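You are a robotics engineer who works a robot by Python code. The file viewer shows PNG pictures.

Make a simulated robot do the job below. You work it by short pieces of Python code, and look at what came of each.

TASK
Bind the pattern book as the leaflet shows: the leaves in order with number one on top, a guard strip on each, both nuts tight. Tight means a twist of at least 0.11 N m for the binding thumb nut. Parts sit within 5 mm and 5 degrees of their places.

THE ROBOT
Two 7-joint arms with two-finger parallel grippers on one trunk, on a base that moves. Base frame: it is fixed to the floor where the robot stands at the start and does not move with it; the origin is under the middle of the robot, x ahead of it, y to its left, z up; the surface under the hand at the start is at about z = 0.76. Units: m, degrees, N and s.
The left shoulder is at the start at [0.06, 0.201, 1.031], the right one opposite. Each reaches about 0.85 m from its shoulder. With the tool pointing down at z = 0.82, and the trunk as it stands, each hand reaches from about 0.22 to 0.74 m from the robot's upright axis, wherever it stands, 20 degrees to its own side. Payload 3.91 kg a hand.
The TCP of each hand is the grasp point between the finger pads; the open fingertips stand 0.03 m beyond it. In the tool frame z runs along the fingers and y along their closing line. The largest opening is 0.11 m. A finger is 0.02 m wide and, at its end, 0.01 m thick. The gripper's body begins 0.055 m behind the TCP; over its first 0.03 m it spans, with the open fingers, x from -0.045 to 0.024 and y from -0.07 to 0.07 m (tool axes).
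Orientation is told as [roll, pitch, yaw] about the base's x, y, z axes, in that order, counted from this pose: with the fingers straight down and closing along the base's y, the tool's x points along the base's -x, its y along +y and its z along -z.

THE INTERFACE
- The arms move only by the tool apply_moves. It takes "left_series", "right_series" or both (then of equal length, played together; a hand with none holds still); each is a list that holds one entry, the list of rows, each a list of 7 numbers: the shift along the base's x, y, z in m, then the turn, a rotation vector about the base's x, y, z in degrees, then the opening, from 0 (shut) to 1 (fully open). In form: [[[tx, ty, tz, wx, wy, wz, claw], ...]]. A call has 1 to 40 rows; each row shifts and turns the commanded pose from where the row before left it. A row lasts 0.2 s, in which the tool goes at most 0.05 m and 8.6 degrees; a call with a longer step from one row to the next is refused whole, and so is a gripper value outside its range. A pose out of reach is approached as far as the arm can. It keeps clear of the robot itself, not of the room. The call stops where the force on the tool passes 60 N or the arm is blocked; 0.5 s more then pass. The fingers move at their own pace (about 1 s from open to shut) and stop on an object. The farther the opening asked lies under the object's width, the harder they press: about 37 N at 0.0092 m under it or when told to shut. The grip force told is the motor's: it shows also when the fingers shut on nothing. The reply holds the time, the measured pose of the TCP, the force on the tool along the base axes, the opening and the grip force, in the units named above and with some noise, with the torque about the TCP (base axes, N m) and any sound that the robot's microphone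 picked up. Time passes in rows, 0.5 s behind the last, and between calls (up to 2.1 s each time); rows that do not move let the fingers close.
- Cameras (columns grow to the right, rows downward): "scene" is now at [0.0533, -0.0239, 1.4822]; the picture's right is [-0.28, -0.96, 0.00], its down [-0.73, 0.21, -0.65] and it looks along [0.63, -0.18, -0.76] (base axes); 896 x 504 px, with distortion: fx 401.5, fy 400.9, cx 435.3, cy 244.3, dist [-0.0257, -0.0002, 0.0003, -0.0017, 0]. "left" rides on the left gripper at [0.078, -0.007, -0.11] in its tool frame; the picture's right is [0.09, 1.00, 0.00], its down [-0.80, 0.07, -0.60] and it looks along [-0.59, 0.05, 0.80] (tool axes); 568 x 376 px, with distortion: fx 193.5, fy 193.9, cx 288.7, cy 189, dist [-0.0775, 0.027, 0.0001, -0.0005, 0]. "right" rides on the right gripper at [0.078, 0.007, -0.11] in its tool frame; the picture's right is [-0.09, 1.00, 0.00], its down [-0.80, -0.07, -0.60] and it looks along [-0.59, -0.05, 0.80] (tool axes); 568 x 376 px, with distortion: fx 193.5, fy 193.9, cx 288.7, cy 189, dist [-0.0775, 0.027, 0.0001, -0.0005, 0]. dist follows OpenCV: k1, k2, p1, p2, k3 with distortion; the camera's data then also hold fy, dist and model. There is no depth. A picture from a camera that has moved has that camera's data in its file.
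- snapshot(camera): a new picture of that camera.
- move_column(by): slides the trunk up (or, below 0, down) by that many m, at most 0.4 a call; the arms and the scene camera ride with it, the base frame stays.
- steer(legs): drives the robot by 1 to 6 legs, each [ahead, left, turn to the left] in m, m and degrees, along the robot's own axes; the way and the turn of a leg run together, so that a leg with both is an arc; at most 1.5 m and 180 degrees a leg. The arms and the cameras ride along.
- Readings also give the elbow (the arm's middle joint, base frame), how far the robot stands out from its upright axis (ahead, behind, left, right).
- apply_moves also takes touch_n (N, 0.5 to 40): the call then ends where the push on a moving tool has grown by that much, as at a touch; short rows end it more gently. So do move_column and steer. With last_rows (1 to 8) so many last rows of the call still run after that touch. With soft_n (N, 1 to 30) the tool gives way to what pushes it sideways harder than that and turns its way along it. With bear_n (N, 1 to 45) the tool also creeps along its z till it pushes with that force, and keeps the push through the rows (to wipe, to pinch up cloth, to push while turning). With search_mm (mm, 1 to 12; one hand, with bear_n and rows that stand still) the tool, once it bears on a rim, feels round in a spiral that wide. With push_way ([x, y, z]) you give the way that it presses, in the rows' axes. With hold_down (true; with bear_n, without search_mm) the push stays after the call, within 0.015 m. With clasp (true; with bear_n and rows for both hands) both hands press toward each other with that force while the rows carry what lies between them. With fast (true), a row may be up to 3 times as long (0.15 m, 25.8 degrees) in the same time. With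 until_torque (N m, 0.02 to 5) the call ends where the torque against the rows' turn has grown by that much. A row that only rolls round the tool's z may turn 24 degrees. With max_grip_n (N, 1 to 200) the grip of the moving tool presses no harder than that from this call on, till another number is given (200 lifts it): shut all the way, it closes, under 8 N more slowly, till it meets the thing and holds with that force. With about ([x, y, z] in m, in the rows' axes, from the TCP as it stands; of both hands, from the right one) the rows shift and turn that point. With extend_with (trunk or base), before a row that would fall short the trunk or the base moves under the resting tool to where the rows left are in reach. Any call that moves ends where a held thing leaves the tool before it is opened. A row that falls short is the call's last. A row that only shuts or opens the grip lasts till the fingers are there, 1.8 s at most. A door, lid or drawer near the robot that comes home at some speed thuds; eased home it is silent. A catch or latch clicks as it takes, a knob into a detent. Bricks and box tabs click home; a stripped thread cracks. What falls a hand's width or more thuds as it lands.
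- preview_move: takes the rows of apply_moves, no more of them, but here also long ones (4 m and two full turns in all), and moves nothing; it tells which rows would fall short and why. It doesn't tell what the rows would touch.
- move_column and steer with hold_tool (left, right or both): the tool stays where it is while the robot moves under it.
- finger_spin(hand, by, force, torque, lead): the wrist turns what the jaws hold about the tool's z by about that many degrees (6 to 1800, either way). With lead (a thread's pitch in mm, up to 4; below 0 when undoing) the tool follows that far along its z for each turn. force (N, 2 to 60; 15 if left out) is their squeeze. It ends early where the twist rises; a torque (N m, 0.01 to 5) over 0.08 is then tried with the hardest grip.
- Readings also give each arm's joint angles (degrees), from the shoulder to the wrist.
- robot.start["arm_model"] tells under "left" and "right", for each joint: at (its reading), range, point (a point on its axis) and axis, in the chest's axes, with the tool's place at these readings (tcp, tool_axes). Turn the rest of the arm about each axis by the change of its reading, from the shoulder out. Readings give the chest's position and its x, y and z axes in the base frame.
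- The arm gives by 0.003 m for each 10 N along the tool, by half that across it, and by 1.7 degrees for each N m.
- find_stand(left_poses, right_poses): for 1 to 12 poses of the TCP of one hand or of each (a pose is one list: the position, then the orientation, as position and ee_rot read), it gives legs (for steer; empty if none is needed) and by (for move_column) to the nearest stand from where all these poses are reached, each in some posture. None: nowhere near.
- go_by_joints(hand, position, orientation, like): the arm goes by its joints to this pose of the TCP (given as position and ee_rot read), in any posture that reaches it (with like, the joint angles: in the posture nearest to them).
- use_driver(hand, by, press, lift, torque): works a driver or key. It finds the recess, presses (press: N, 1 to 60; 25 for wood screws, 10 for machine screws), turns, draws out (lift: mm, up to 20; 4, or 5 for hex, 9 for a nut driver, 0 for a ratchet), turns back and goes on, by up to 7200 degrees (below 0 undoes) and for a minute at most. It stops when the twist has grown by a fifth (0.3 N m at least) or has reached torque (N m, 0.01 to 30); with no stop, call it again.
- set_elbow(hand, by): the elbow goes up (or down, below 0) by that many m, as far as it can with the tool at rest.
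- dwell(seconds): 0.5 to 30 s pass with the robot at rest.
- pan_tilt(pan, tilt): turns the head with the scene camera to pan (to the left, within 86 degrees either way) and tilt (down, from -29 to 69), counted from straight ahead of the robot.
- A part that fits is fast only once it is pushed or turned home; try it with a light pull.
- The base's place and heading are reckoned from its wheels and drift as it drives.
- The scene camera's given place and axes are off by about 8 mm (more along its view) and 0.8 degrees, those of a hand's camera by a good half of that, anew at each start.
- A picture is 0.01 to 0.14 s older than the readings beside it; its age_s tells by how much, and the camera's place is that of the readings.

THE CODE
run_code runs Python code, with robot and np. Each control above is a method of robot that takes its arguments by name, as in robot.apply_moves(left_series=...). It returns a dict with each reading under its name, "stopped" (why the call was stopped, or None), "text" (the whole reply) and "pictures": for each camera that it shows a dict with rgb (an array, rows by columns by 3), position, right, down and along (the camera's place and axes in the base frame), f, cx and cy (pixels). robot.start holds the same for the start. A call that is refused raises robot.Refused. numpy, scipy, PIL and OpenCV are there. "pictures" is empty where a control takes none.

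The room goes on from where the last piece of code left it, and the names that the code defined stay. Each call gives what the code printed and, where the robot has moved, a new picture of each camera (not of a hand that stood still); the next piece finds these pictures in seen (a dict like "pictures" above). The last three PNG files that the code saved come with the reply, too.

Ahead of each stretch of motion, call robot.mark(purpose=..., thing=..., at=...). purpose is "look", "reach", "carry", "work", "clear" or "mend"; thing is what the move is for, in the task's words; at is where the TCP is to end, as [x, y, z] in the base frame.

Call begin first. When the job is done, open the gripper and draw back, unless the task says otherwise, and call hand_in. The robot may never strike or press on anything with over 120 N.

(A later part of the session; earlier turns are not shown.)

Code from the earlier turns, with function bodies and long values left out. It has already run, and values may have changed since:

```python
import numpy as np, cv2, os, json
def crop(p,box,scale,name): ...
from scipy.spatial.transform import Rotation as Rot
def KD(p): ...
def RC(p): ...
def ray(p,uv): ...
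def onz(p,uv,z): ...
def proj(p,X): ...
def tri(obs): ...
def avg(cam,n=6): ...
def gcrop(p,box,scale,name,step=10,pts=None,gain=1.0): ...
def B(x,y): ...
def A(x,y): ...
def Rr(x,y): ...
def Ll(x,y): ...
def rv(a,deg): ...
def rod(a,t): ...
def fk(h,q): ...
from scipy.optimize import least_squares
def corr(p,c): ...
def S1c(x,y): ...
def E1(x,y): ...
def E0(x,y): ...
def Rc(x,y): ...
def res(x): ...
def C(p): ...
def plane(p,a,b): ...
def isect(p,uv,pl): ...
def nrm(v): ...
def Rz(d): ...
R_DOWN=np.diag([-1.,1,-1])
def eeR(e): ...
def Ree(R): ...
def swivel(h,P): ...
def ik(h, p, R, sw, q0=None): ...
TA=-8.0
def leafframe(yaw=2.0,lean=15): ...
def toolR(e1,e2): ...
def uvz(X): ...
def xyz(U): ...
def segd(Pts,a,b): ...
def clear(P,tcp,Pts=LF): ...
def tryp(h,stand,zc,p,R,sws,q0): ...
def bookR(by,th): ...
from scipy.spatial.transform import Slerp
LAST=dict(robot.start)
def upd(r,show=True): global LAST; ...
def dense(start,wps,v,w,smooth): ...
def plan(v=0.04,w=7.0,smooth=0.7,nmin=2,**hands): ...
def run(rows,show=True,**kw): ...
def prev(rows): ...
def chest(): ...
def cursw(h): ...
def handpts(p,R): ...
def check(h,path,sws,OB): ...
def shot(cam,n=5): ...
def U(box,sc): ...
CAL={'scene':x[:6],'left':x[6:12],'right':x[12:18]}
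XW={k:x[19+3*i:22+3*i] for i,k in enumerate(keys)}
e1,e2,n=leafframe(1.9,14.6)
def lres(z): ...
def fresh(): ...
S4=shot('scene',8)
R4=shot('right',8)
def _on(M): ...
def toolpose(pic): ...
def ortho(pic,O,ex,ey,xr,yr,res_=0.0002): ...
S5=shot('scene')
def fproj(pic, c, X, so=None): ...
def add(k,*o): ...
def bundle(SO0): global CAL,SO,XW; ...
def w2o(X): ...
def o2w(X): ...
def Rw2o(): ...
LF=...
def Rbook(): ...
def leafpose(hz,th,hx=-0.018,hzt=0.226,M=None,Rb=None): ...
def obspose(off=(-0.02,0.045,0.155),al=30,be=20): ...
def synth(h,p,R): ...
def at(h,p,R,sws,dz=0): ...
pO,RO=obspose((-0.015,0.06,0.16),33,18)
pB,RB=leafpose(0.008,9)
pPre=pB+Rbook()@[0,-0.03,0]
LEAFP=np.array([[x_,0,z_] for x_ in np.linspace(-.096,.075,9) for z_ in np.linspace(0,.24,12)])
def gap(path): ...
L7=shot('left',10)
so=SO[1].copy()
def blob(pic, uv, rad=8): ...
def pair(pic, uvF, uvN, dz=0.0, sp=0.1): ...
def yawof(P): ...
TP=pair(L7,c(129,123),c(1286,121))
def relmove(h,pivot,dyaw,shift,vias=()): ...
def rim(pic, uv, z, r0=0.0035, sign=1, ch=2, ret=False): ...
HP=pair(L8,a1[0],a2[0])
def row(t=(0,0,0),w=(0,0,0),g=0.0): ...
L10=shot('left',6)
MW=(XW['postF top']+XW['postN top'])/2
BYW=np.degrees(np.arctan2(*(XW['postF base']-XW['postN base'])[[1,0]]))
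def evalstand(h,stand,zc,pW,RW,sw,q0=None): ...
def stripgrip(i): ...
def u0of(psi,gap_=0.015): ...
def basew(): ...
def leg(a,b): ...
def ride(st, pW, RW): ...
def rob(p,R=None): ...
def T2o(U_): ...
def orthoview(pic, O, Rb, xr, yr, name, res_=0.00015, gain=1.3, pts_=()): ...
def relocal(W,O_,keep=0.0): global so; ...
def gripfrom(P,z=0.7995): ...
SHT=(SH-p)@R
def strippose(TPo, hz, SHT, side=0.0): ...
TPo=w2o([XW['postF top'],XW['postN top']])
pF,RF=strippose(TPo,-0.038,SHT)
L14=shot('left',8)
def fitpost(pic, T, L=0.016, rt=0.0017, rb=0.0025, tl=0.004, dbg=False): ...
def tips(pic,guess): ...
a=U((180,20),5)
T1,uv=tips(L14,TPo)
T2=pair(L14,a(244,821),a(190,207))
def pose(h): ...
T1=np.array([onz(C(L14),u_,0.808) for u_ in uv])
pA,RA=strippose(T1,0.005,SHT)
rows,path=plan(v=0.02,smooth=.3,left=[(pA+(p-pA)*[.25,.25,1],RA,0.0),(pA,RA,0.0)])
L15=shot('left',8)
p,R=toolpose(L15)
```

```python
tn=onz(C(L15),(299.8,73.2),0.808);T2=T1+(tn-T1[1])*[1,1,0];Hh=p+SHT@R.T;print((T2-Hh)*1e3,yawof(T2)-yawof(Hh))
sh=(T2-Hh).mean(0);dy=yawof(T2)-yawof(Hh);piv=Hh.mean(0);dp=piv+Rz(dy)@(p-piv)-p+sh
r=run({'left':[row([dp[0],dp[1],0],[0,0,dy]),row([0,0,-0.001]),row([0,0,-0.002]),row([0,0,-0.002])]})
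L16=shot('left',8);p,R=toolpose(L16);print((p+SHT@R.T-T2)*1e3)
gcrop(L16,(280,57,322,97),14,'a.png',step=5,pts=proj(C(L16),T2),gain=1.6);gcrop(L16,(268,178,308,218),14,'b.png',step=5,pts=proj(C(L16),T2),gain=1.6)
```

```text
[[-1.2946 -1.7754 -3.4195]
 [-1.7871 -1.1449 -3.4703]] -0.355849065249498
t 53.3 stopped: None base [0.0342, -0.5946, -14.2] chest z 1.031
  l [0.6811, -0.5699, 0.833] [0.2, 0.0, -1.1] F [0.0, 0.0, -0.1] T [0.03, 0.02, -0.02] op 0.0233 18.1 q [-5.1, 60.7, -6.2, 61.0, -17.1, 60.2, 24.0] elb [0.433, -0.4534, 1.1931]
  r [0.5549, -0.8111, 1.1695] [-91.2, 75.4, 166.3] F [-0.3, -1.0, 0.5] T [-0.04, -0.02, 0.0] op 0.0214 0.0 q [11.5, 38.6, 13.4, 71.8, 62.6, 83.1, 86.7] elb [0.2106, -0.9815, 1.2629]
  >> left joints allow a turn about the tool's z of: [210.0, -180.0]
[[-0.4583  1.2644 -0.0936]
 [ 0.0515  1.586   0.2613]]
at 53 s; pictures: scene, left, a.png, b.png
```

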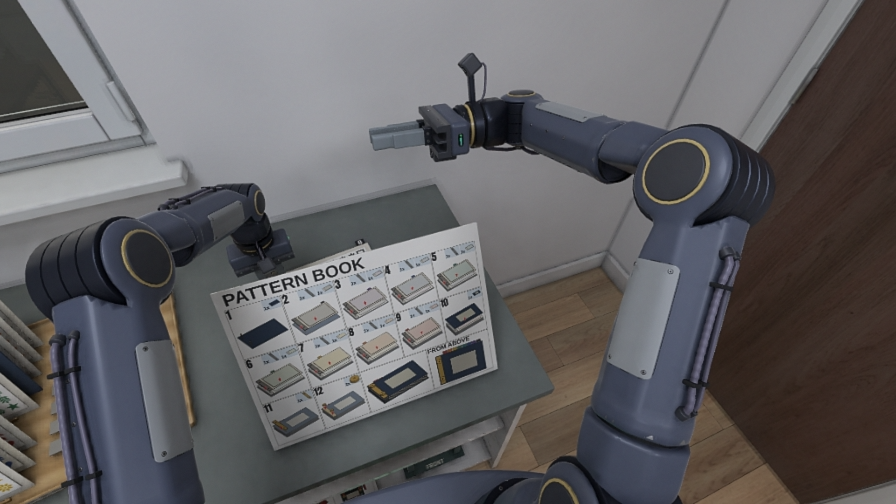

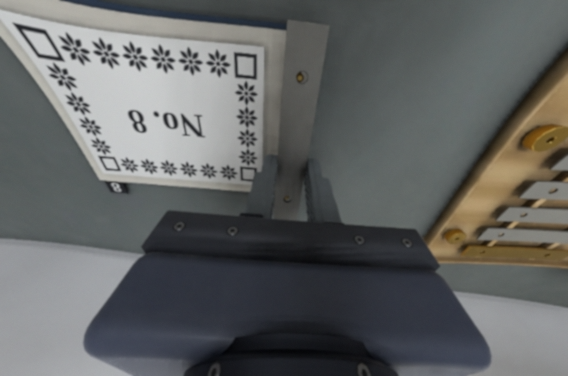

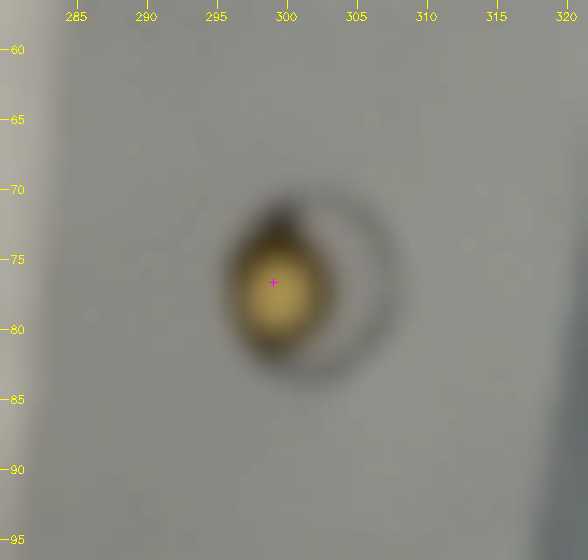

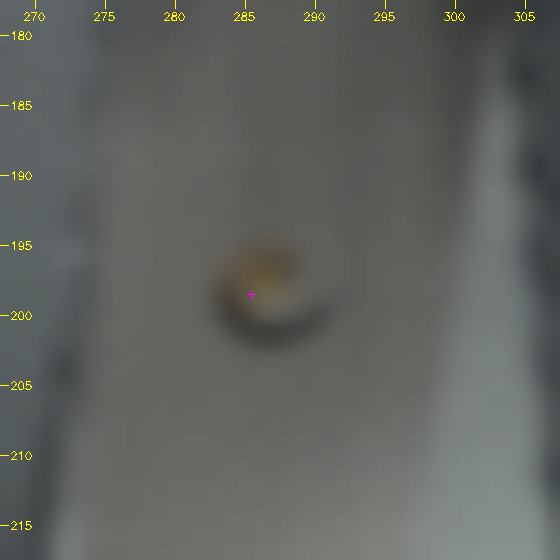

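```python
dz=0.7975-p[2]
r=run({'left':[row([0,-0.001,-0.002]),row([0,0,-0.004]),row([0,0,(dz+.006)*.3]),row([0,0,(dz+.006)*.3]),row([0,0,(dz+.006)*.25]),row([0,0,(dz+.006)*.15])]},touch_n=6)
L17=shot('left',6);print(toolpose(L17)[0])
gcrop(L17,(240,10,360,230),4.5,'a.png',gain=1.5)
```

```text
t 55.4 stopped: None base [0.0342, -0.5946, -14.2] chest z 1.031
  l [0.6832, -0.5712, 0.7971] [0.2, 0.0, -1.1] F [-1.0, -0.4, -0.2] T [0.02, 0.01, -0.04] op 0.0233 17.6 q [-4.0, 64.7, -6.5, 60.2, -17.3, 56.8, 24.1] elb [0.4456, -0.4602, 1.1754]
  r [0.5548, -0.8111, 1.1696] [-91.1, 75.4, 166.3] F [-0.5, 0.0, -0.4] T [-0.01, -0.01, -0.02] op 0.0214 0.1 q [11.5, 38.6, 13.4, 71.8, 62.6, 83.1, 86.7] elb [0.2106, -0.9815, 1.2629]
  >> left joints allow a turn about the tool's z of: [210.0, -170.0]
[ 0.6817 -0.5716  0.7954]
at 55 s; pictures: scene, left, a.png
```

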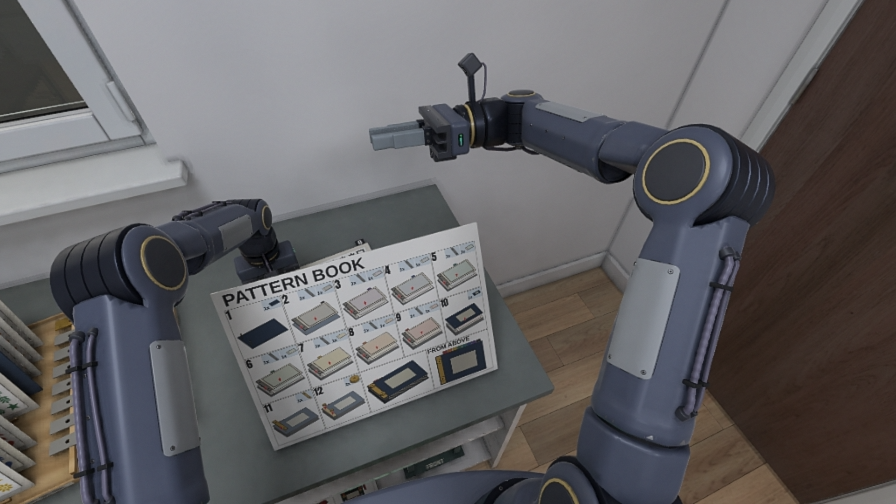

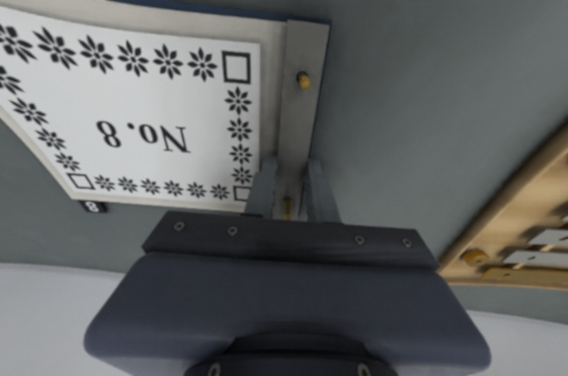

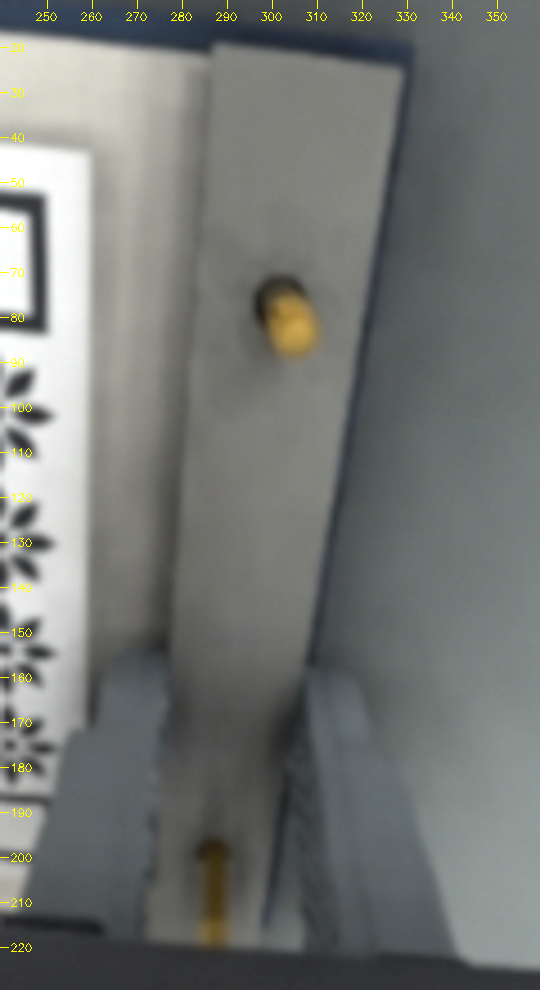

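```python
def ext(psi): return 0.13*abs(np.cos(np.radians(psi)))+0.125*abs(np.sin(np.radians(psi)))+0.12
def arcfront(a,legs):
    s_=np.array(a,float);m=-9
    for l in legs:
        for i in range(40):
            s_[2]+=l[2]/80;s_[:2]+=(Rz(s_[2])@[l[0]/40,l[1]/40,0])[:2];s_[2]+=l[2]/80;m=max(m,s_[0]+ext(s_[2]))
    return round(m,4),s_.round(4)
B1=(-0.252,-0.83,8.3)
RO_W=Rz(BYW)@rv([0,1,0],-18)@rv([1,0,0],-33)@Rz(90)@R_DOWN
RO_rob=Rz(-(B1[2]+TA))@RO_W
LREST=np.array([0.55,0.38,1.10])
p,R=pose('left');pe,Re=rob(LREST,RO_rob)
robot.mark(purpose='clear',thing='guard strip',at=list(map(float,pe)))
rows,path=plan(left=[(p+[0,0,0.07],R,0.33),(p+[0,0.08,0.17],Slerp([0,1],Rot.from_matrix([R,Re]))(0.3).as_matrix(),0.6),(pe,Re,1.0)])
check('left',path,(15,),w2o(xyz(LF)))
rows['left']=[row(g=0.27)]+[r_[:6]+[max(r_[6],0.27)] for r_ in rows['left']]
r=run(rows,max_grip_n=20)
L18=shot('left',4)
Pst=(-0.252,-0.12,8.0);lg=[leg(basew(),Pst)];print(lg,arcfront(basew(),lg))
```

```text
left sw 15 clear [0.113 0.093 0.025 0.096 0.071] err 0.0 qmin [ -5.  30.  -9.  55. -18.  57.  24.] qmax [19. 65. -6. 60. 23. 88. 55.]
t 59.8 stopped: None base [0.0342, -0.5946, -14.2] chest z 1.0317
  l [0.6605, -0.3604, 1.102] [-21.1, 31.1, 63.5] F [0.5, 0.4, 0.4] T [-0.01, 0.04, 0.01] op 0.1084 0.0 q [21.4, 29.6, -4.3, 55.4, 21.1, 87.5, 56.3] elb [0.3297, -0.3004, 1.2859]
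  r [0.5537, -0.8103, 1.169] [-90.8, 75.5, 166.4] F [-0.3, 0.4, 0.1] T [-0.01, -0.03, -0.01] op 0.0214 0.1 q [11.5, 38.8, 13.4, 71.8, 62.5, 83.1, 86.6] elb [0.2119, -0.9834, 1.2643]
  >> left joints allow a turn about the tool's z of: [240.0, -120.0]
[[0.002031605420079274, 0.5172972639450486, 14.434953064457849]] (np.float64(0.0209), array([-0.252, -0.12 ,  8.   ]))
at 60 s; pictures: scene, left
```

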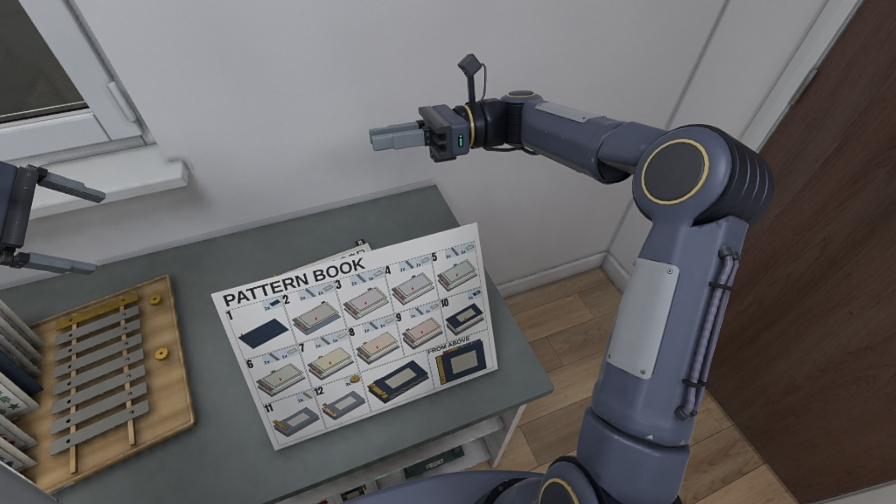

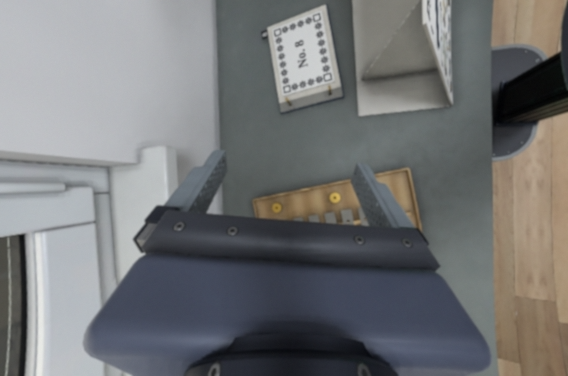

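```python
robot.mark(purpose='reach',thing='leaf 7',at=list(map(float,w2o(XW['l7 TR']-0.06*e2))))
r=upd(robot.steer(legs=lg));print(basew())
S19=shot('scene');R19=shot('right')
LEFT=['l3','l6','l1','l4','cv','l7','l2','l5']
def corners(): return [k+' '+c_ for k in LEFT for c_ in('TL','TR')]
gcrop(S19,(150,130,700,420),2.4,'a.png',step=20,pts=proj(C(S19),w2o([XW[k] for k in corners()+['nut','nut2','lfTL','lfBL']])))
gcrop(R19,(180,100,480,250),4.4,'b.png',step=20,pts=proj(C(R19),w2o([XW[k] for k in corners()])))
```

```text
t 63.2 stopped: None base [0.0986, -0.0816, 0.5] chest z 1.0327
  l [0.6431, 0.302, 1.103] [-21.3, 31.1, 78.3] F [0.7, 0.1, 0.1] T [0.02, -0.02, 0.0] op 0.1084 0.1 q [21.5, 29.7, -4.3, 55.4, 21.1, 87.5, 56.2] elb [0.3068, 0.2793, 1.2869]
  r [0.6558, -0.1595, 1.171] [-90.9, 75.4, -178.7] F [1.0, -0.5, -0.3] T [0.02, -0.02, 0.0] op 0.0214 0.1 q [11.5, 38.8, 13.4, 71.8, 62.5, 83.0, 86.6] elb [0.3667, -0.4118, 1.2611]
[-0.2525 -0.1189  8.265 ]
at 63 s; pictures: scene, right, left, a.png, b.png
```

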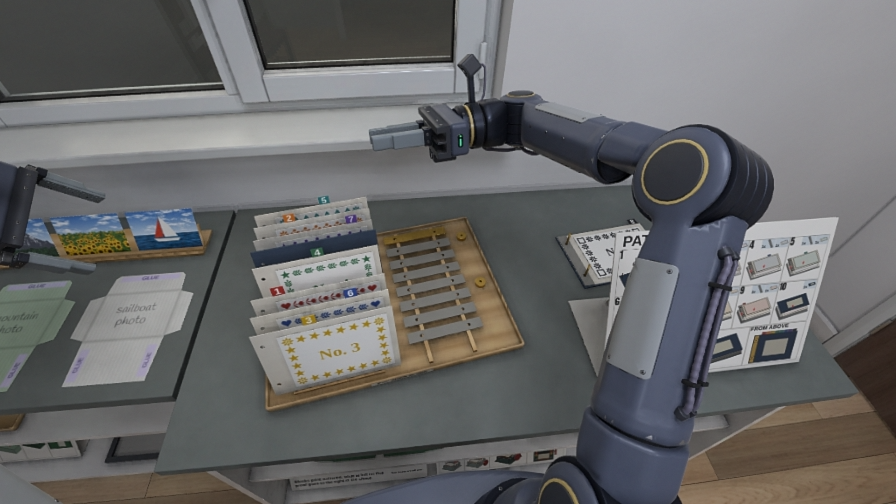

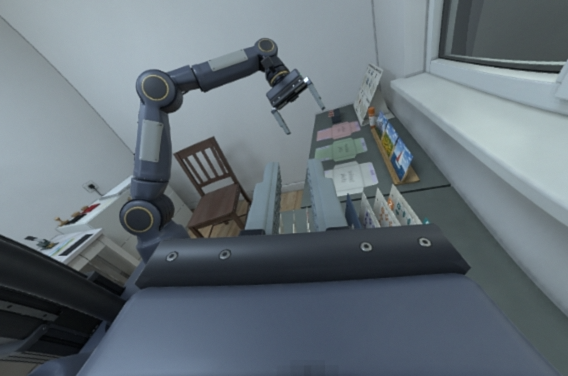

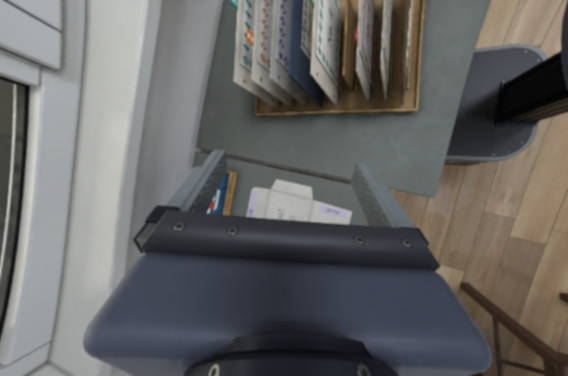

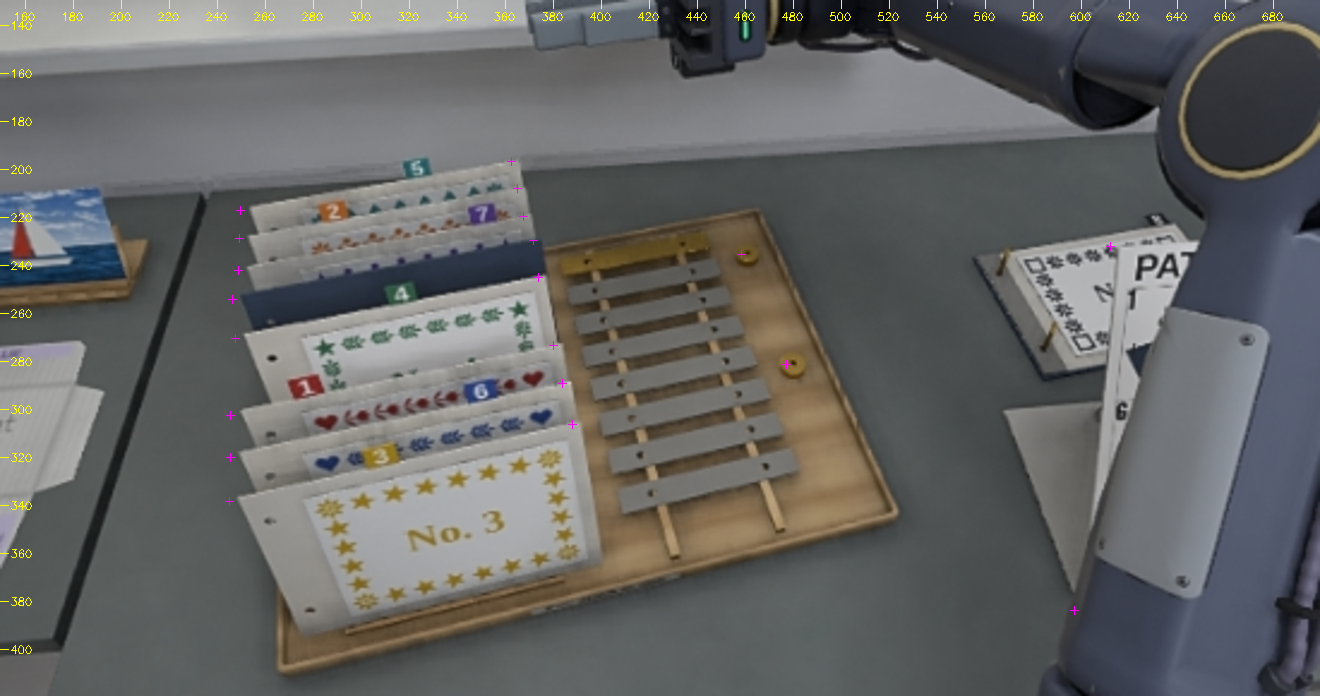

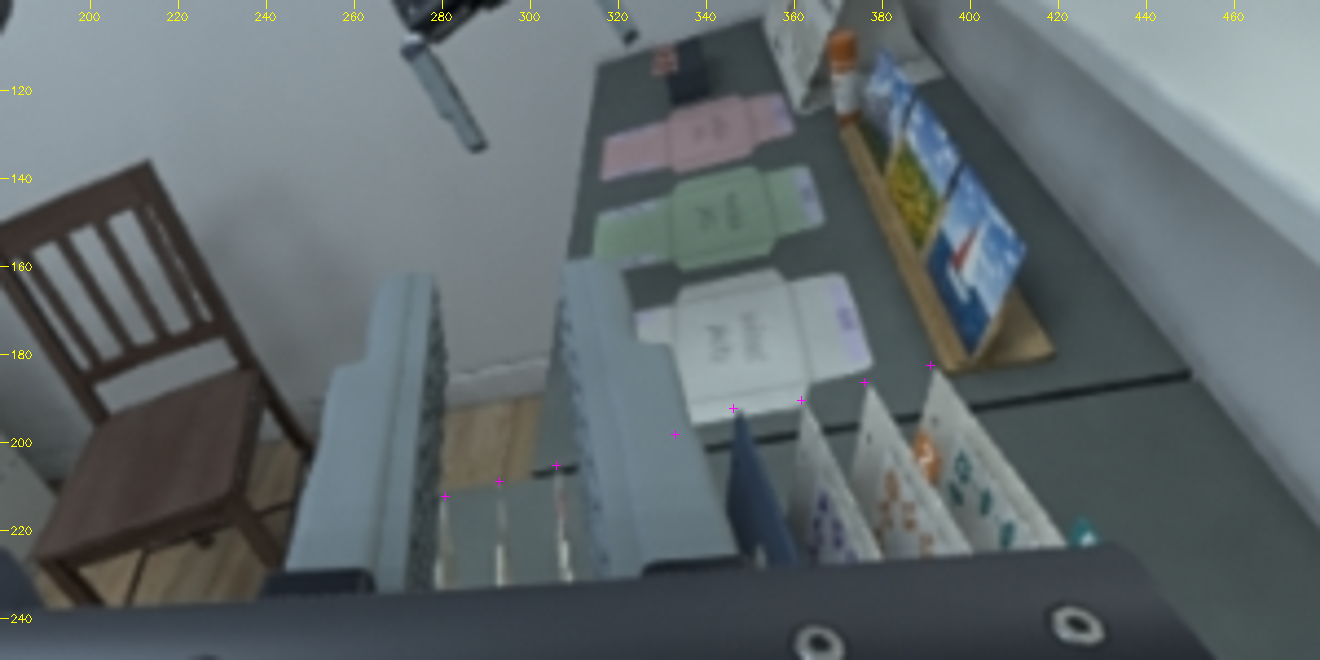

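```python
def relocpix(obs):
    global so
    f=lambda s_:np.concatenate([fproj(pic,CAL[pic['cam']],XW[k],s_)[0]-np.array(uv) for pic,k,uv in obs])
    s_=least_squares(f,so,x_scale=.001,loss='soft_l1',f_scale=.7);old=basew();so=s_.x;print('base',basew().round(4),'moved by',(basew()-old).round(4),'res',s_.fun.round(1))
a=U((150,130),2.4)
relocpix([(S19,k,a(*uv)) for k,uv in{'l3 TL':(237,497),'l3 TR':(581,421),'l6 TL':(238,453),'l1 TL':(240,410),'l4 TL':(244,335),'cv TL':(241,295),'l5 TL':(249,206),'l5 TR':(519,160),'l4 TR':(547,276),'nut':(793,363),'nut2':(747,254),'l3 h top':(270,520),'l3 h bot':(309,610),'lfback':(1003,411)}.items()])
# regular rack model
ks=['l3','l6','l1','l8','l4','cv','l7','l2','l5'];I=[0,1,2,3,4,6,7,8]
cTR=np.polyfit(I,[XW[ks[i]+' TR'] for i in I],1);cTL=np.polyfit(I,[XW[ks[i]+' TL'] for i in I],1);print(cTR,cTL)
RYAW=np.degrees(np.arctan2(*(cTL[1]+4*cTL[0]-cTR[1]-4*cTR[0])[[1,0]]))-90;print(RYAW)
def leafgrip(k,down=0.060,out=0.002):
    e1,e2,n=leafframe(RYAW+np.degrees(so[2]),14.6);i=ks.index(k)
    return w2o(cTR[1]+i*cTR[0])-down*e2+out*e1+0.0008*n,toolR(e1,e2),e1,e2
G,Rg_,e1,e2=leafgrip('l7');print(G);at('right',G,Rg_,(20,35));at('right',G+0.19*e2,Rg_,(20,35))
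p,R=pose('right')
rows,path=plan(right=[(G+0.17*e2+0.01*e1,Rg_,0.19),(G+0.11*e2,Rg_,0.19)])
check('right',path,(25,),w2o(xyz(LF)));prev(rows)
r=run(rows);R20=shot('right')
gcrop(R20,(170,90,440,250),5,'b.png',step=20,pts=proj(C(R20),w2o([XW[k] for k in corners()])))
```

```text
base [-0.254  -0.1166  8.6511] moved by [-0.0015  0.0023  0.386 ] res [ 0.2 -0.1 -0.7  0.3  0.3  0.  -0.2  0.4 -0.1 -0.2  0.1  0.1  0.2  0.4  0.2  0.  -0.5 -0.4  0.1  0.2  0.5 -0.2 -0.3 -0.1  0.3 -0.1 -0.  -0.3]
[[ 0.0367  0.001  -0.0001]
 [ 0.5337 -0.1188  0.917 ]] [[ 0.0366  0.0011 -0.0001]
 [ 0.5259  0.1169  0.9171]]
1.9305480916378173
[ 0.7382 -0.1186  0.8584]
  right 20 [10. 85. -1. 40. 68. 88. 69.] err 0.0 clear [0.107 0.087 0.111 0.261] 0.326 low 0.797
  right 35 [15. 85. 14. 40. 54. 83. 71.] err 0.0 clear [0.081 0.061 0.086 0.261] 0.326 low 0.797
  right 20 [ 3. 75.  0. 26. 69. 90. 93.] err 0.0 clear [0.14  0.12  0.14  0.259] 0.323 low 0.981
  right 35 [ 7. 76. 15. 26. 55. 87. 94.] err 0.0 clear [0.122 0.102 0.124 0.259] 0.323 low 0.981
  right sw 25 clear [0.116 0.096 0.116 0.176 0.254] err 0.0 qmin [ 7. 39.  5. 34. 64. 86. 81.] qmax [ 8. 77.  7. 72. 66. 88. 87.]
preview: every row is in reach
t 65.4 stopped: None base [0.0986, -0.0817, 0.5] chest z 1.0327
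  l [0.6432, 0.3018, 1.1031] [-21.3, 31.1, 78.3] F [-0.1, 0.1, -0.8] T [0.0, 0.04, 0.0] op 0.1084 0.0 q [21.5, 29.5, -4.3, 55.5, 21.1, 87.4, 56.2] elb [0.3068, 0.2793, 1.2869]
  r [0.7666, -0.1182, 0.9624] [-91.1, 75.3, -179.4] F [0.5, -0.4, 0.6] T [0.03, 0.01, 0.0] op 0.0214 0.1 q [9.6, 77.1, 11.7, 37.2, 58.2, 85.1, 81.6] elb [0.4829, -0.3602, 1.0851]
  >> right joints allow a turn about the tool's z of: [90.0, -260.0]
at 65 s; pictures: scene, right, b.png
```

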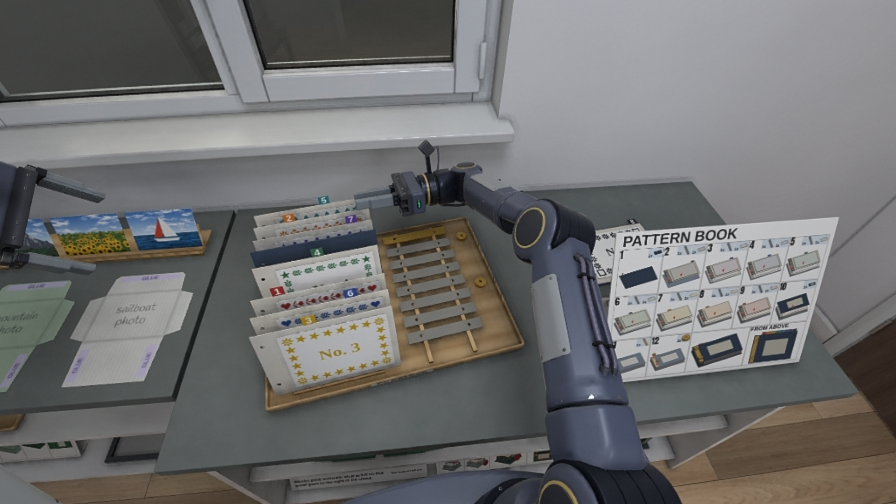

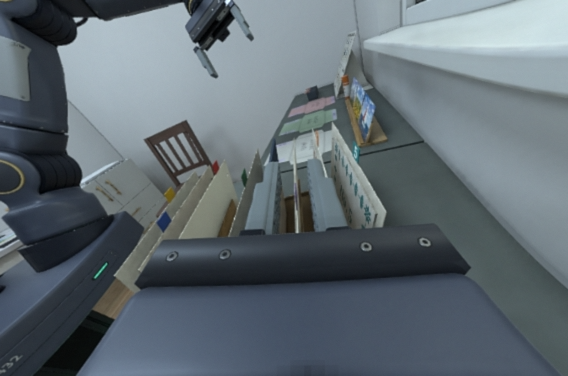

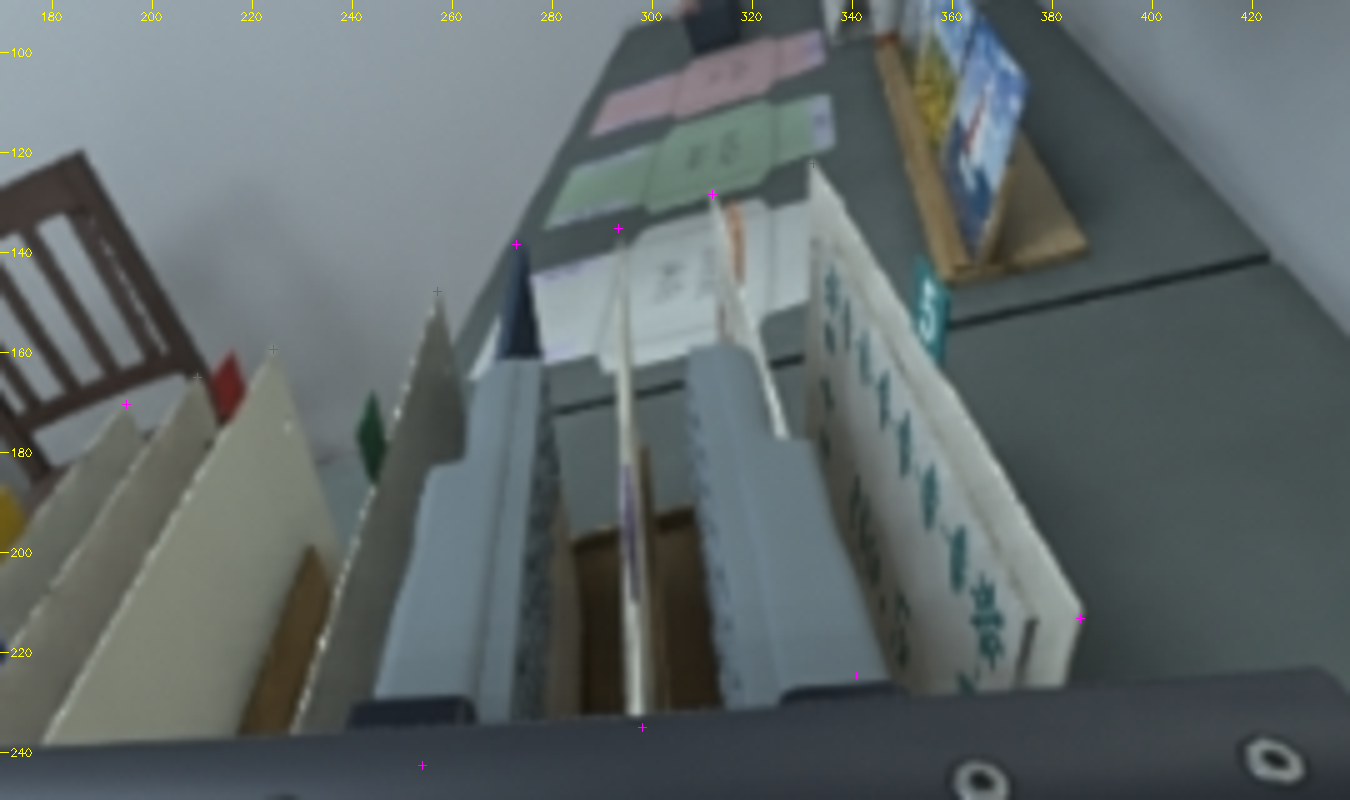

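```python
def pickleaf(k,name,lift=0.185,mid=None):
    G,Rg_,e1,e2=leafgrip(k)
    robot.mark(purpose='reach',thing=name,at=list(map(float,G)))
    rows,path=plan(v=0.03,right=[(G+0.05*e2,Rg_,0.18),(G,Rg_,0.17)]);rows['right']+=[row(g=0.17),row(g=0.0)]
    r=run(rows);assert r['stopped'] is None and r['right_grasp_force']>20 and r['right_opening']>0.0008
    return G,Rg_,e1,e2
RB_W=toolR(Rz(BYW)@np.array([0,-np.cos(np.radians(9)),np.sin(np.radians(9))]),Rz(BYW)@np.array([1.,0,0]))
RT_rob=Rz(-(B1[2]+TA))@RB_W@Rz(-18)
RTRAV=np.array([0.58,-0.04,1.17])
G,Rg_,e1,e2=pickleaf('l7','leaf 7')
R21=shot('right',3)
pe,Re=rob(RTRAV,RT_rob);print(Ree(Re))
rows,path=plan(v=0.035,right=[(G+0.20*e2,Rg_,0.0),(pe,Re,0.0)],smooth=0.6)
path['left']=tuple(np.array([x_]*len(path['right'][0])) for x_ in pose('left'))
print(gap(path).min());check('right',path,(25,),w2o(xyz(LF)));prev(rows)
print(np.round([[(p_-G)@e2,(p_-G)@np.cross(e1,e2),np.degrees(Rot.from_matrix(R_@Rg_.T).magnitude())] for p_,R_ in zip(*path['right'])],3))
```

```text
t 67.6 stopped: None base [0.0986, -0.0817, 0.5] chest z 1.0327
  l [0.6431, 0.3017, 1.1031] [-21.3, 31.0, 78.3] F [0.8, -0.6, -0.5] T [-0.02, -0.04, -0.01] op 0.1084 0.0 q [21.5, 29.6, -4.3, 55.5, 21.1, 87.4, 56.2] elb [0.3068, 0.2793, 1.2869]
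  r [0.7371, -0.1178, 0.8598] [-88.4, 75.5, -176.5] F [-0.9, 0.0, 0.8] T [0.04, 0.02, 0.17] op 0.0025 37.2 q [13.4, 84.4, 11.0, 40.9, 56.4, 83.4, 70.5] elb [0.4894, -0.3687, 1.0349]
  >> right joints allow a turn about the tool's z of: [100.0, -250.0]
[ -80.545    17.7709 -177.6237]
0.162
  right sw 25 clear [0.098 0.078 0.102 0.224 0.299] err 0.0 qmin [ 1. 40.  4. 29. 59. 77. 69.] qmax [ 11.  84.   6.  66.  64.  89. 150.]
preview: every row is in reach
[[ 0.001  0.002  0.535]
 [ 0.015  0.002  0.498]
 [ 0.042  0.002  0.425]
 [ 0.076  0.001  0.333]
 [ 0.11   0.001  0.242]
 [ 0.144  0.001  0.149]
 [ 0.177  0.001  0.32 ]
 [ 0.201  0.007  3.185]
 [ 0.214  0.022  9.288]
 [ 0.224  0.037 16.073]
 [ 0.234  0.053 22.878]
 [ 0.244  0.069 29.683]
 [ 0.254  0.085 36.488]
 [ 0.264  0.101 43.292]
 [ 0.275  0.117 50.097]
 [ 0.283  0.129 55.542]
 [ 0.287  0.136 58.263]]
at 68 s; pictures: scene, right
```

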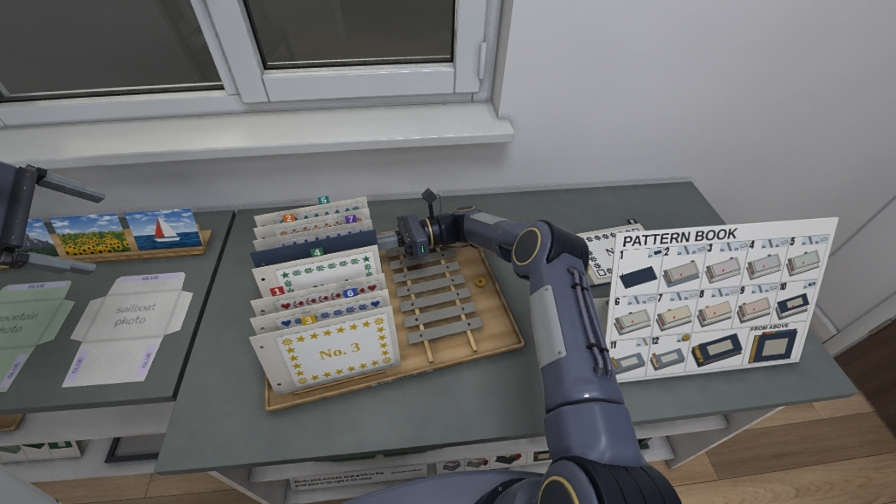

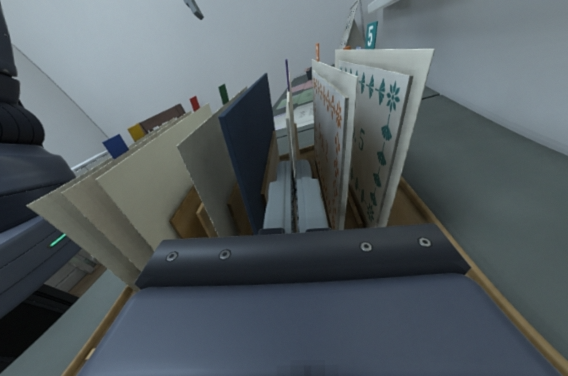

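```python
def liftleaf(name,e2,vias=None):
    p,R=pose('right');pe,Re=rob(RTRAV,RT_rob)
    wp=[(p+0.20*e2,R,0.0)] if vias is None else [(p+np.array(v_),R,0.0) for v_ in vias]
    rows,path=plan(v=0.035,right=wp+[(pe,Re,0.0)],smooth=0.6)
    robot.mark(purpose='carry',thing=name,at=list(map(float,pe)))
    return run(rows)
r=liftleaf('leaf 7',e2)
S22=shot('scene');R22=shot('right',4)
lg=[leg(basew(),B1)];print(lg,arcfront(basew(),lg))
```

```text
t 71.5 stopped: None base [0.0986, -0.0817, 0.5] chest z 1.0326
  l [0.6433, 0.3017, 1.103] [-21.2, 31.1, 78.3] F [0.3, 0.9, 0.6] T [0.02, 0.0, -0.02] op 0.1084 0.1 q [21.5, 29.7, -4.3, 55.5, 21.1, 87.4, 56.2] elb [0.3086, 0.2784, 1.2884]
  r [0.6806, -0.1158, 1.1702] [-80.2, 17.5, -177.7] F [-0.5, -0.5, 0.1] T [-0.05, -0.03, 0.0] op 0.0025 36.8 q [-0.5, 39.7, 4.0, 66.2, 60.0, 77.3, 150.3] elb [0.3749, -0.3733, 1.2769]
  >> right joints allow a turn about the tool's z of: [20.0, -360.0]
[[-0.10319124475297271, -0.7057661408556991, -0.3510758252090671]] (np.float64(0.0148), array([-0.252, -0.83 ,  8.3  ]))
at 71 s; pictures: scene, right
```

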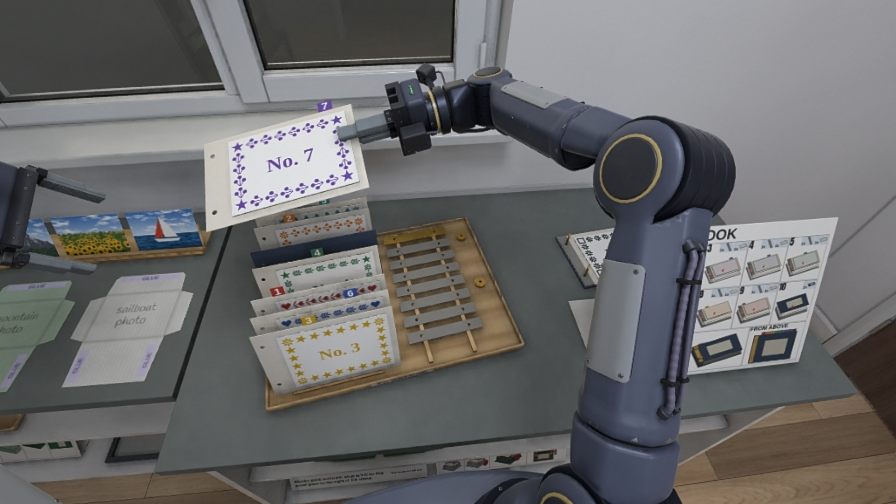

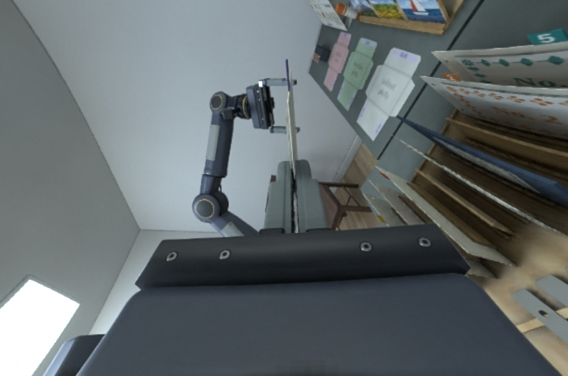

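```python
def wortho(pic,so_,O,ex,ey,nx,ny,res_):
    X=O+(np.arange(nx)*res_)[None,:,None]*ex+(np.arange(ny)*res_)[:,None,None]*ey
    uv=fproj(pic,CAL[pic['cam']],X.reshape(-1,3),so_).reshape(ny,nx,2).astype(np.float32)
    return cv2.remap(pic['rgb'],uv[...,0],uv[...,1],cv2.INTER_CUBIC).astype(np.float32).mean(2)
def autoloc(pic):
    # match patches of the leaflet's face against the picture taken at the first book stand
    O=XW['lfTL'];ex=nrm(XW['lfTR']-O);ey=nrm(XW['lfBL']-O);O=O-0.04*ex-0.04*ey;rs=0.001
    ref=wortho(S5,SO[1],O,ex,ey,500,385,rs);obs=[]
    cur=wortho(pic,so,O,ex,ey,500,385,rs)
    for cx_ in(85,170,250,330,410):
        for cy_ in(85,190,295):
            t=ref[cy_-40:cy_+40,cx_-40:cx_+40];m=cv2.matchTemplate(cur[cy_-80:cy_+80,cx_-80:cx_+80],t,cv2.TM_CCOEFF_NORMED)
            _,mx,_,(i,j)=cv2.minMaxLoc(m)
            if mx>0.8 and 0<i<80 and 0<j<80:
                di=.5*(m[j,i-1]-m[j,i+1])/(m[j,i-1]-2*m[j,i]+m[j,i+1]);dj=.5*(m[j-1,i]-m[j+1,i])/(m[j-1,i]-2*m[j,i]+m[j+1,i])
                k=f'_lf{cx_}_{cy_}';XW[k]=O+cx_*rs*ex+cy_*rs*ey
                obs.append((pic,k,fproj(pic,CAL['scene'],O+(cx_+i+di-40)*rs*ex+(cy_+j+dj-40)*rs*ey,so)[0]))
    print(len(obs),'patches');assert len(obs)>=5;relocpix(obs)
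robot.mark(purpose='carry',thing='leaf 7',at=list(map(float,w2o(MW+[0.02,-0.22,0.36]))))
r=upd(robot.steer(legs=lg));print(basew())
S23=shot('scene');autoloc(S23)
# holes of the held leaf in the tool frame, from the scene camera
a=U((175,95),6);p4,R4_=toolpose(R4);pl4=(R4_[:,1],R4_[:,1]@p4)
print('leaf 8 by scene',[((isect(C(S4),uv,pl4)-p4)@R4_).round(4) for uv in(a(149,472),a(145,748))])
p,R=pose('right');plL=(R[:,1],R[:,1]@p);gs=proj(C(S23),[p+R@[0.033,0,0.226],p+R@[-0.067,0,0.226]])
gcrop(S23,(190,130,260,240),8,'a.png',pts=gs)
```

```text
t 75.4 stopped: None base [0.0082, -0.7739, 0.7] chest z 1.0323
  l [0.553, -0.3817, 1.1014] [-21.2, 31.1, 78.6] F [-1.2, 0.3, -0.5] T [0.01, 0.0, 0.03] op 0.1084 0.1 q [21.5, 29.7, -4.4, 55.5, 21.1, 87.3, 56.2] elb [0.2151, -0.4064, 1.2888]
  r [0.5895, -0.7983, 1.1716] [-80.1, 17.5, -177.4] F [1.1, 0.4, -0.5] T [-0.05, 0.0, -0.02] op 0.0025 37.1 q [-0.4, 39.7, 4.0, 66.3, 60.0, 77.3, 150.2] elb [0.2853, -1.058, 1.2767]
[-0.2453 -0.8148  8.8511]
15 patches
base [-0.251  -0.8214  8.8654] moved by [-0.0057 -0.0067  0.0143] res [ 0.  -0.   0.1  0.  -0.  -0.   0.  -0.1  0.   0.1  0.   0.  -0.1 -0.1 -0.1  0.1 -0.1  0.  -0.1  0.   0.   0.   0.  -0.1  0.  -0.  -0.  -0.   0.1 -0. ]
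leaf 8 by scene [array([0.0235, 0.    , 0.2258]), array([-0.0754,  0.    ,  0.2253])]
at 75 s; pictures: scene, right, left, a.png
```

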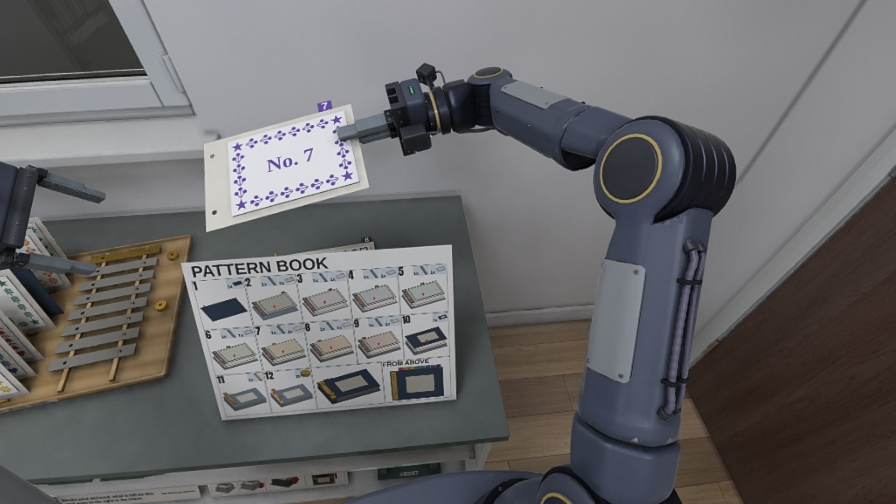

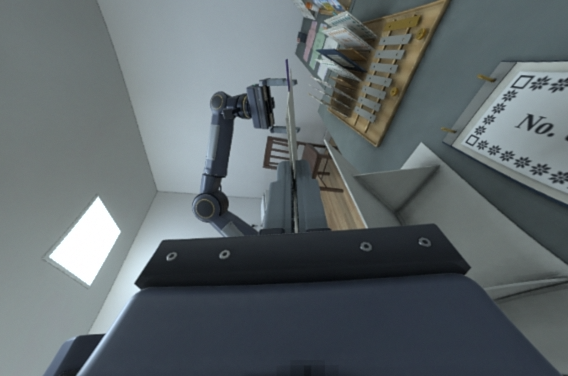

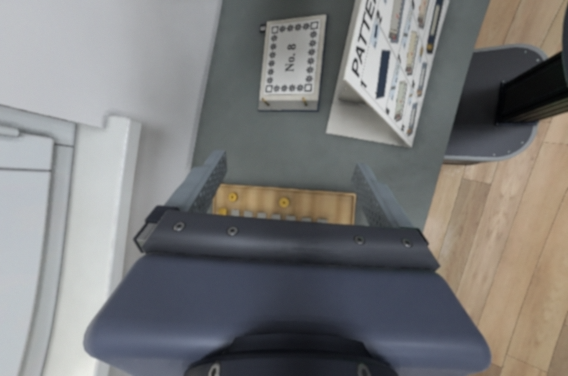

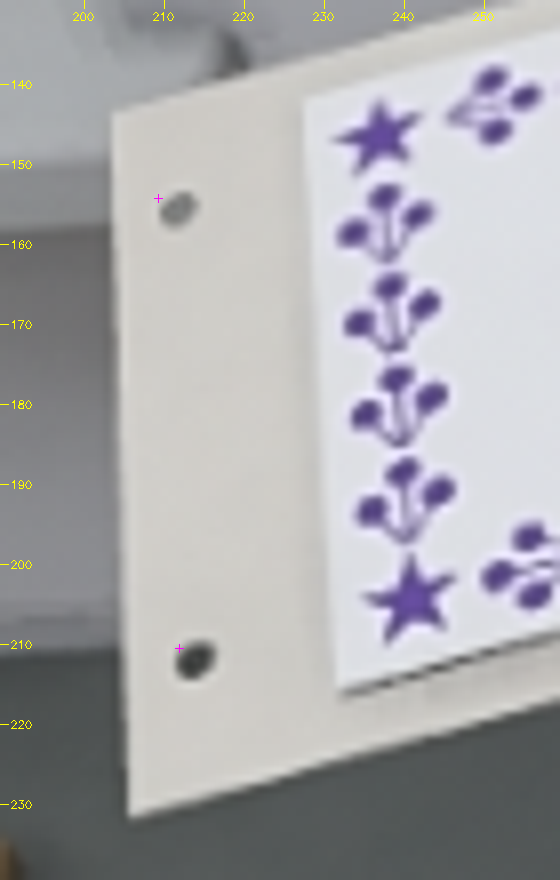

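```python
def topre(name,hz=0.010,th=9,hx=-0.017,hzt=0.226,do=True):
    global pO,RO,pPre,RB
    pO,RO=obspose((-0.015,0.06,0.16),33,18)
    pB,RB=leafpose(hz,th,hx,hzt);pPre=pB+Rbook()@[0,-0.027,0]
    rows,path=plan(v=0.035,left=[(pO+[-0.01,0.04,0.15],RO,1.0),(pO,RO,1.0)],right=[(pPre+[-0.015,0,0.23],Slerp([0,1],Rot.from_matrix([pose('right')[1],RB]))(0.4).as_matrix(),0.0),(pPre+[0,0,0.06],RB,0.0),(pPre,RB,0.0)])
    OB=w2o(xyz(LF));print('gap',gap(path).min());check('left',path,(15,),OB);check('right',path,(20,),OB);t=prev(rows)
    lp=min(np.linalg.norm((p_+LEAFP@R_.T)[:,None]-OB[None],axis=2).min() for p_,R_ in zip(*path['right']));print('leaf to leaflet',round(lp,3))
    if not do: return rows
    assert 'every row' in t['text'] and lp>0.04 and gap(path).min()>0.04
    robot.mark(purpose='carry',thing=name,at=list(map(float,pB-[0,0,0.02])))
    r=run(rows);print(cursw('left'),cursw('right'));return r
def findhole(pic,X,sign=1,win=14):
    g=cv2.GaussianBlur(pic['rgb'][...,2].astype(np.float32),(0,0),2.5)-cv2.GaussianBlur(pic['rgb'][...,2].astype(np.float32),(0,0),6)
    u,v=np.round(proj(C(pic),X)).astype(int);w=sign*g[v-win:v+win+1,u-win:u+win+1];j,i=np.unravel_index(w.argmin(),w.shape)
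    return rim(pic,(u-win+i,v-win+j),X[2],sign=sign,ret=True)
def look_pre(hx=-0.017,hzt=0.226,sign=1):
    global LP,TP,HP,RP_,uvT
    LP=shot('left',8);RP_=shot('right',6);p,R=toolpose(RP_)
    g_=w2o([XW['postF top'],XW['postN top']]);g_[:,2]=0.808
    TP,uvT=tips(LP,g_)
    hs=[findhole(LP,p+R@[hx+s_*.05,0.003,hzt],sign) for s_ in(1,-1)];HP=pair(LP,hs[0][0],hs[1][0])
    print('tips',TP.round(4).tolist(),round(yawof(TP),2),'holes',HP.round(4).tolist(),round(yawof(HP),2),'rim',[(round(h_[1]*1e3,2),round(h_[2]*1e3,2)) for h_ in hs],'in tool',((HP-p)@R).round(4).tolist())
    gcrop(LP,(240,50,430,150),7,'a.png',pts=np.r_[uvT,[h_[0] for h_ in hs]]);gcrop(RP_,(270,60,340,160),8,'b.png',gain=1.4)
r=topre('leaf 7');look_pre()
```

```text
gap 0.065
  left sw 15 clear [0.15  0.13  0.038 0.081 0.075] err 0.0 qmin [13. 30. -9. 41. 23. 61. 54.] qmax [19. 66. -5. 55. 25. 88. 60.]
  right sw 20 clear [0.073 0.053 0.064 0.126 0.12 ] err 0.0 qmin [ -4.  40.  -2.  30.  61.  79. 149.] qmax [ 10.  86.   0.  66.  63.  84. 155.]
preview: every row is in reach
leaf to leaflet 0.043
t 78.3 stopped: None base [0.0082, -0.7737, 0.7] chest z 1.0333
  l [0.6872, -0.5062, 0.8385] [-21.3, 31.4, 77.8] F [0.5, 0.1, 0.2] T [0.04, -0.03, -0.03] op 0.1084 0.1 q [15.5, 64.6, -1.7, 47.0, 22.5, 60.2, 54.2] elb [0.355, -0.4377, 1.1424]
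  r [0.6802, -0.8237, 0.8545] [-81.0, 0.2, 179.2] F [-0.1, -0.1, -0.3] T [-0.02, -0.02, -0.01] op 0.0025 36.8 q [10.8, 84.8, 2.0, 32.7, 58.6, 83.0, 151.2] elb [0.4045, -1.0357, 1.0403]
  >> left joints allow a turn about the tool's z of: [250.0, -130.0]
  >> right joints allow a turn about the tool's z of: [20.0, -330.0]
17.742143608547934 22.290583686554722
tips [[0.7179, -0.5716, 0.8088], [0.6179, -0.5703, 0.8088]] -0.75 holes [[0.7166, -0.6025, 0.8157], [0.6167, -0.5998, 0.8157]] -1.5 rim [(np.float64(3.42), np.float64(0.16)), (np.float64(3.58), np.float64(0.08))] in tool [[0.033, 0.0034, 0.2257], [-0.067, 0.0029, 0.2269]]
at 78 s; pictures: scene, right, left, a.png, b.png
```

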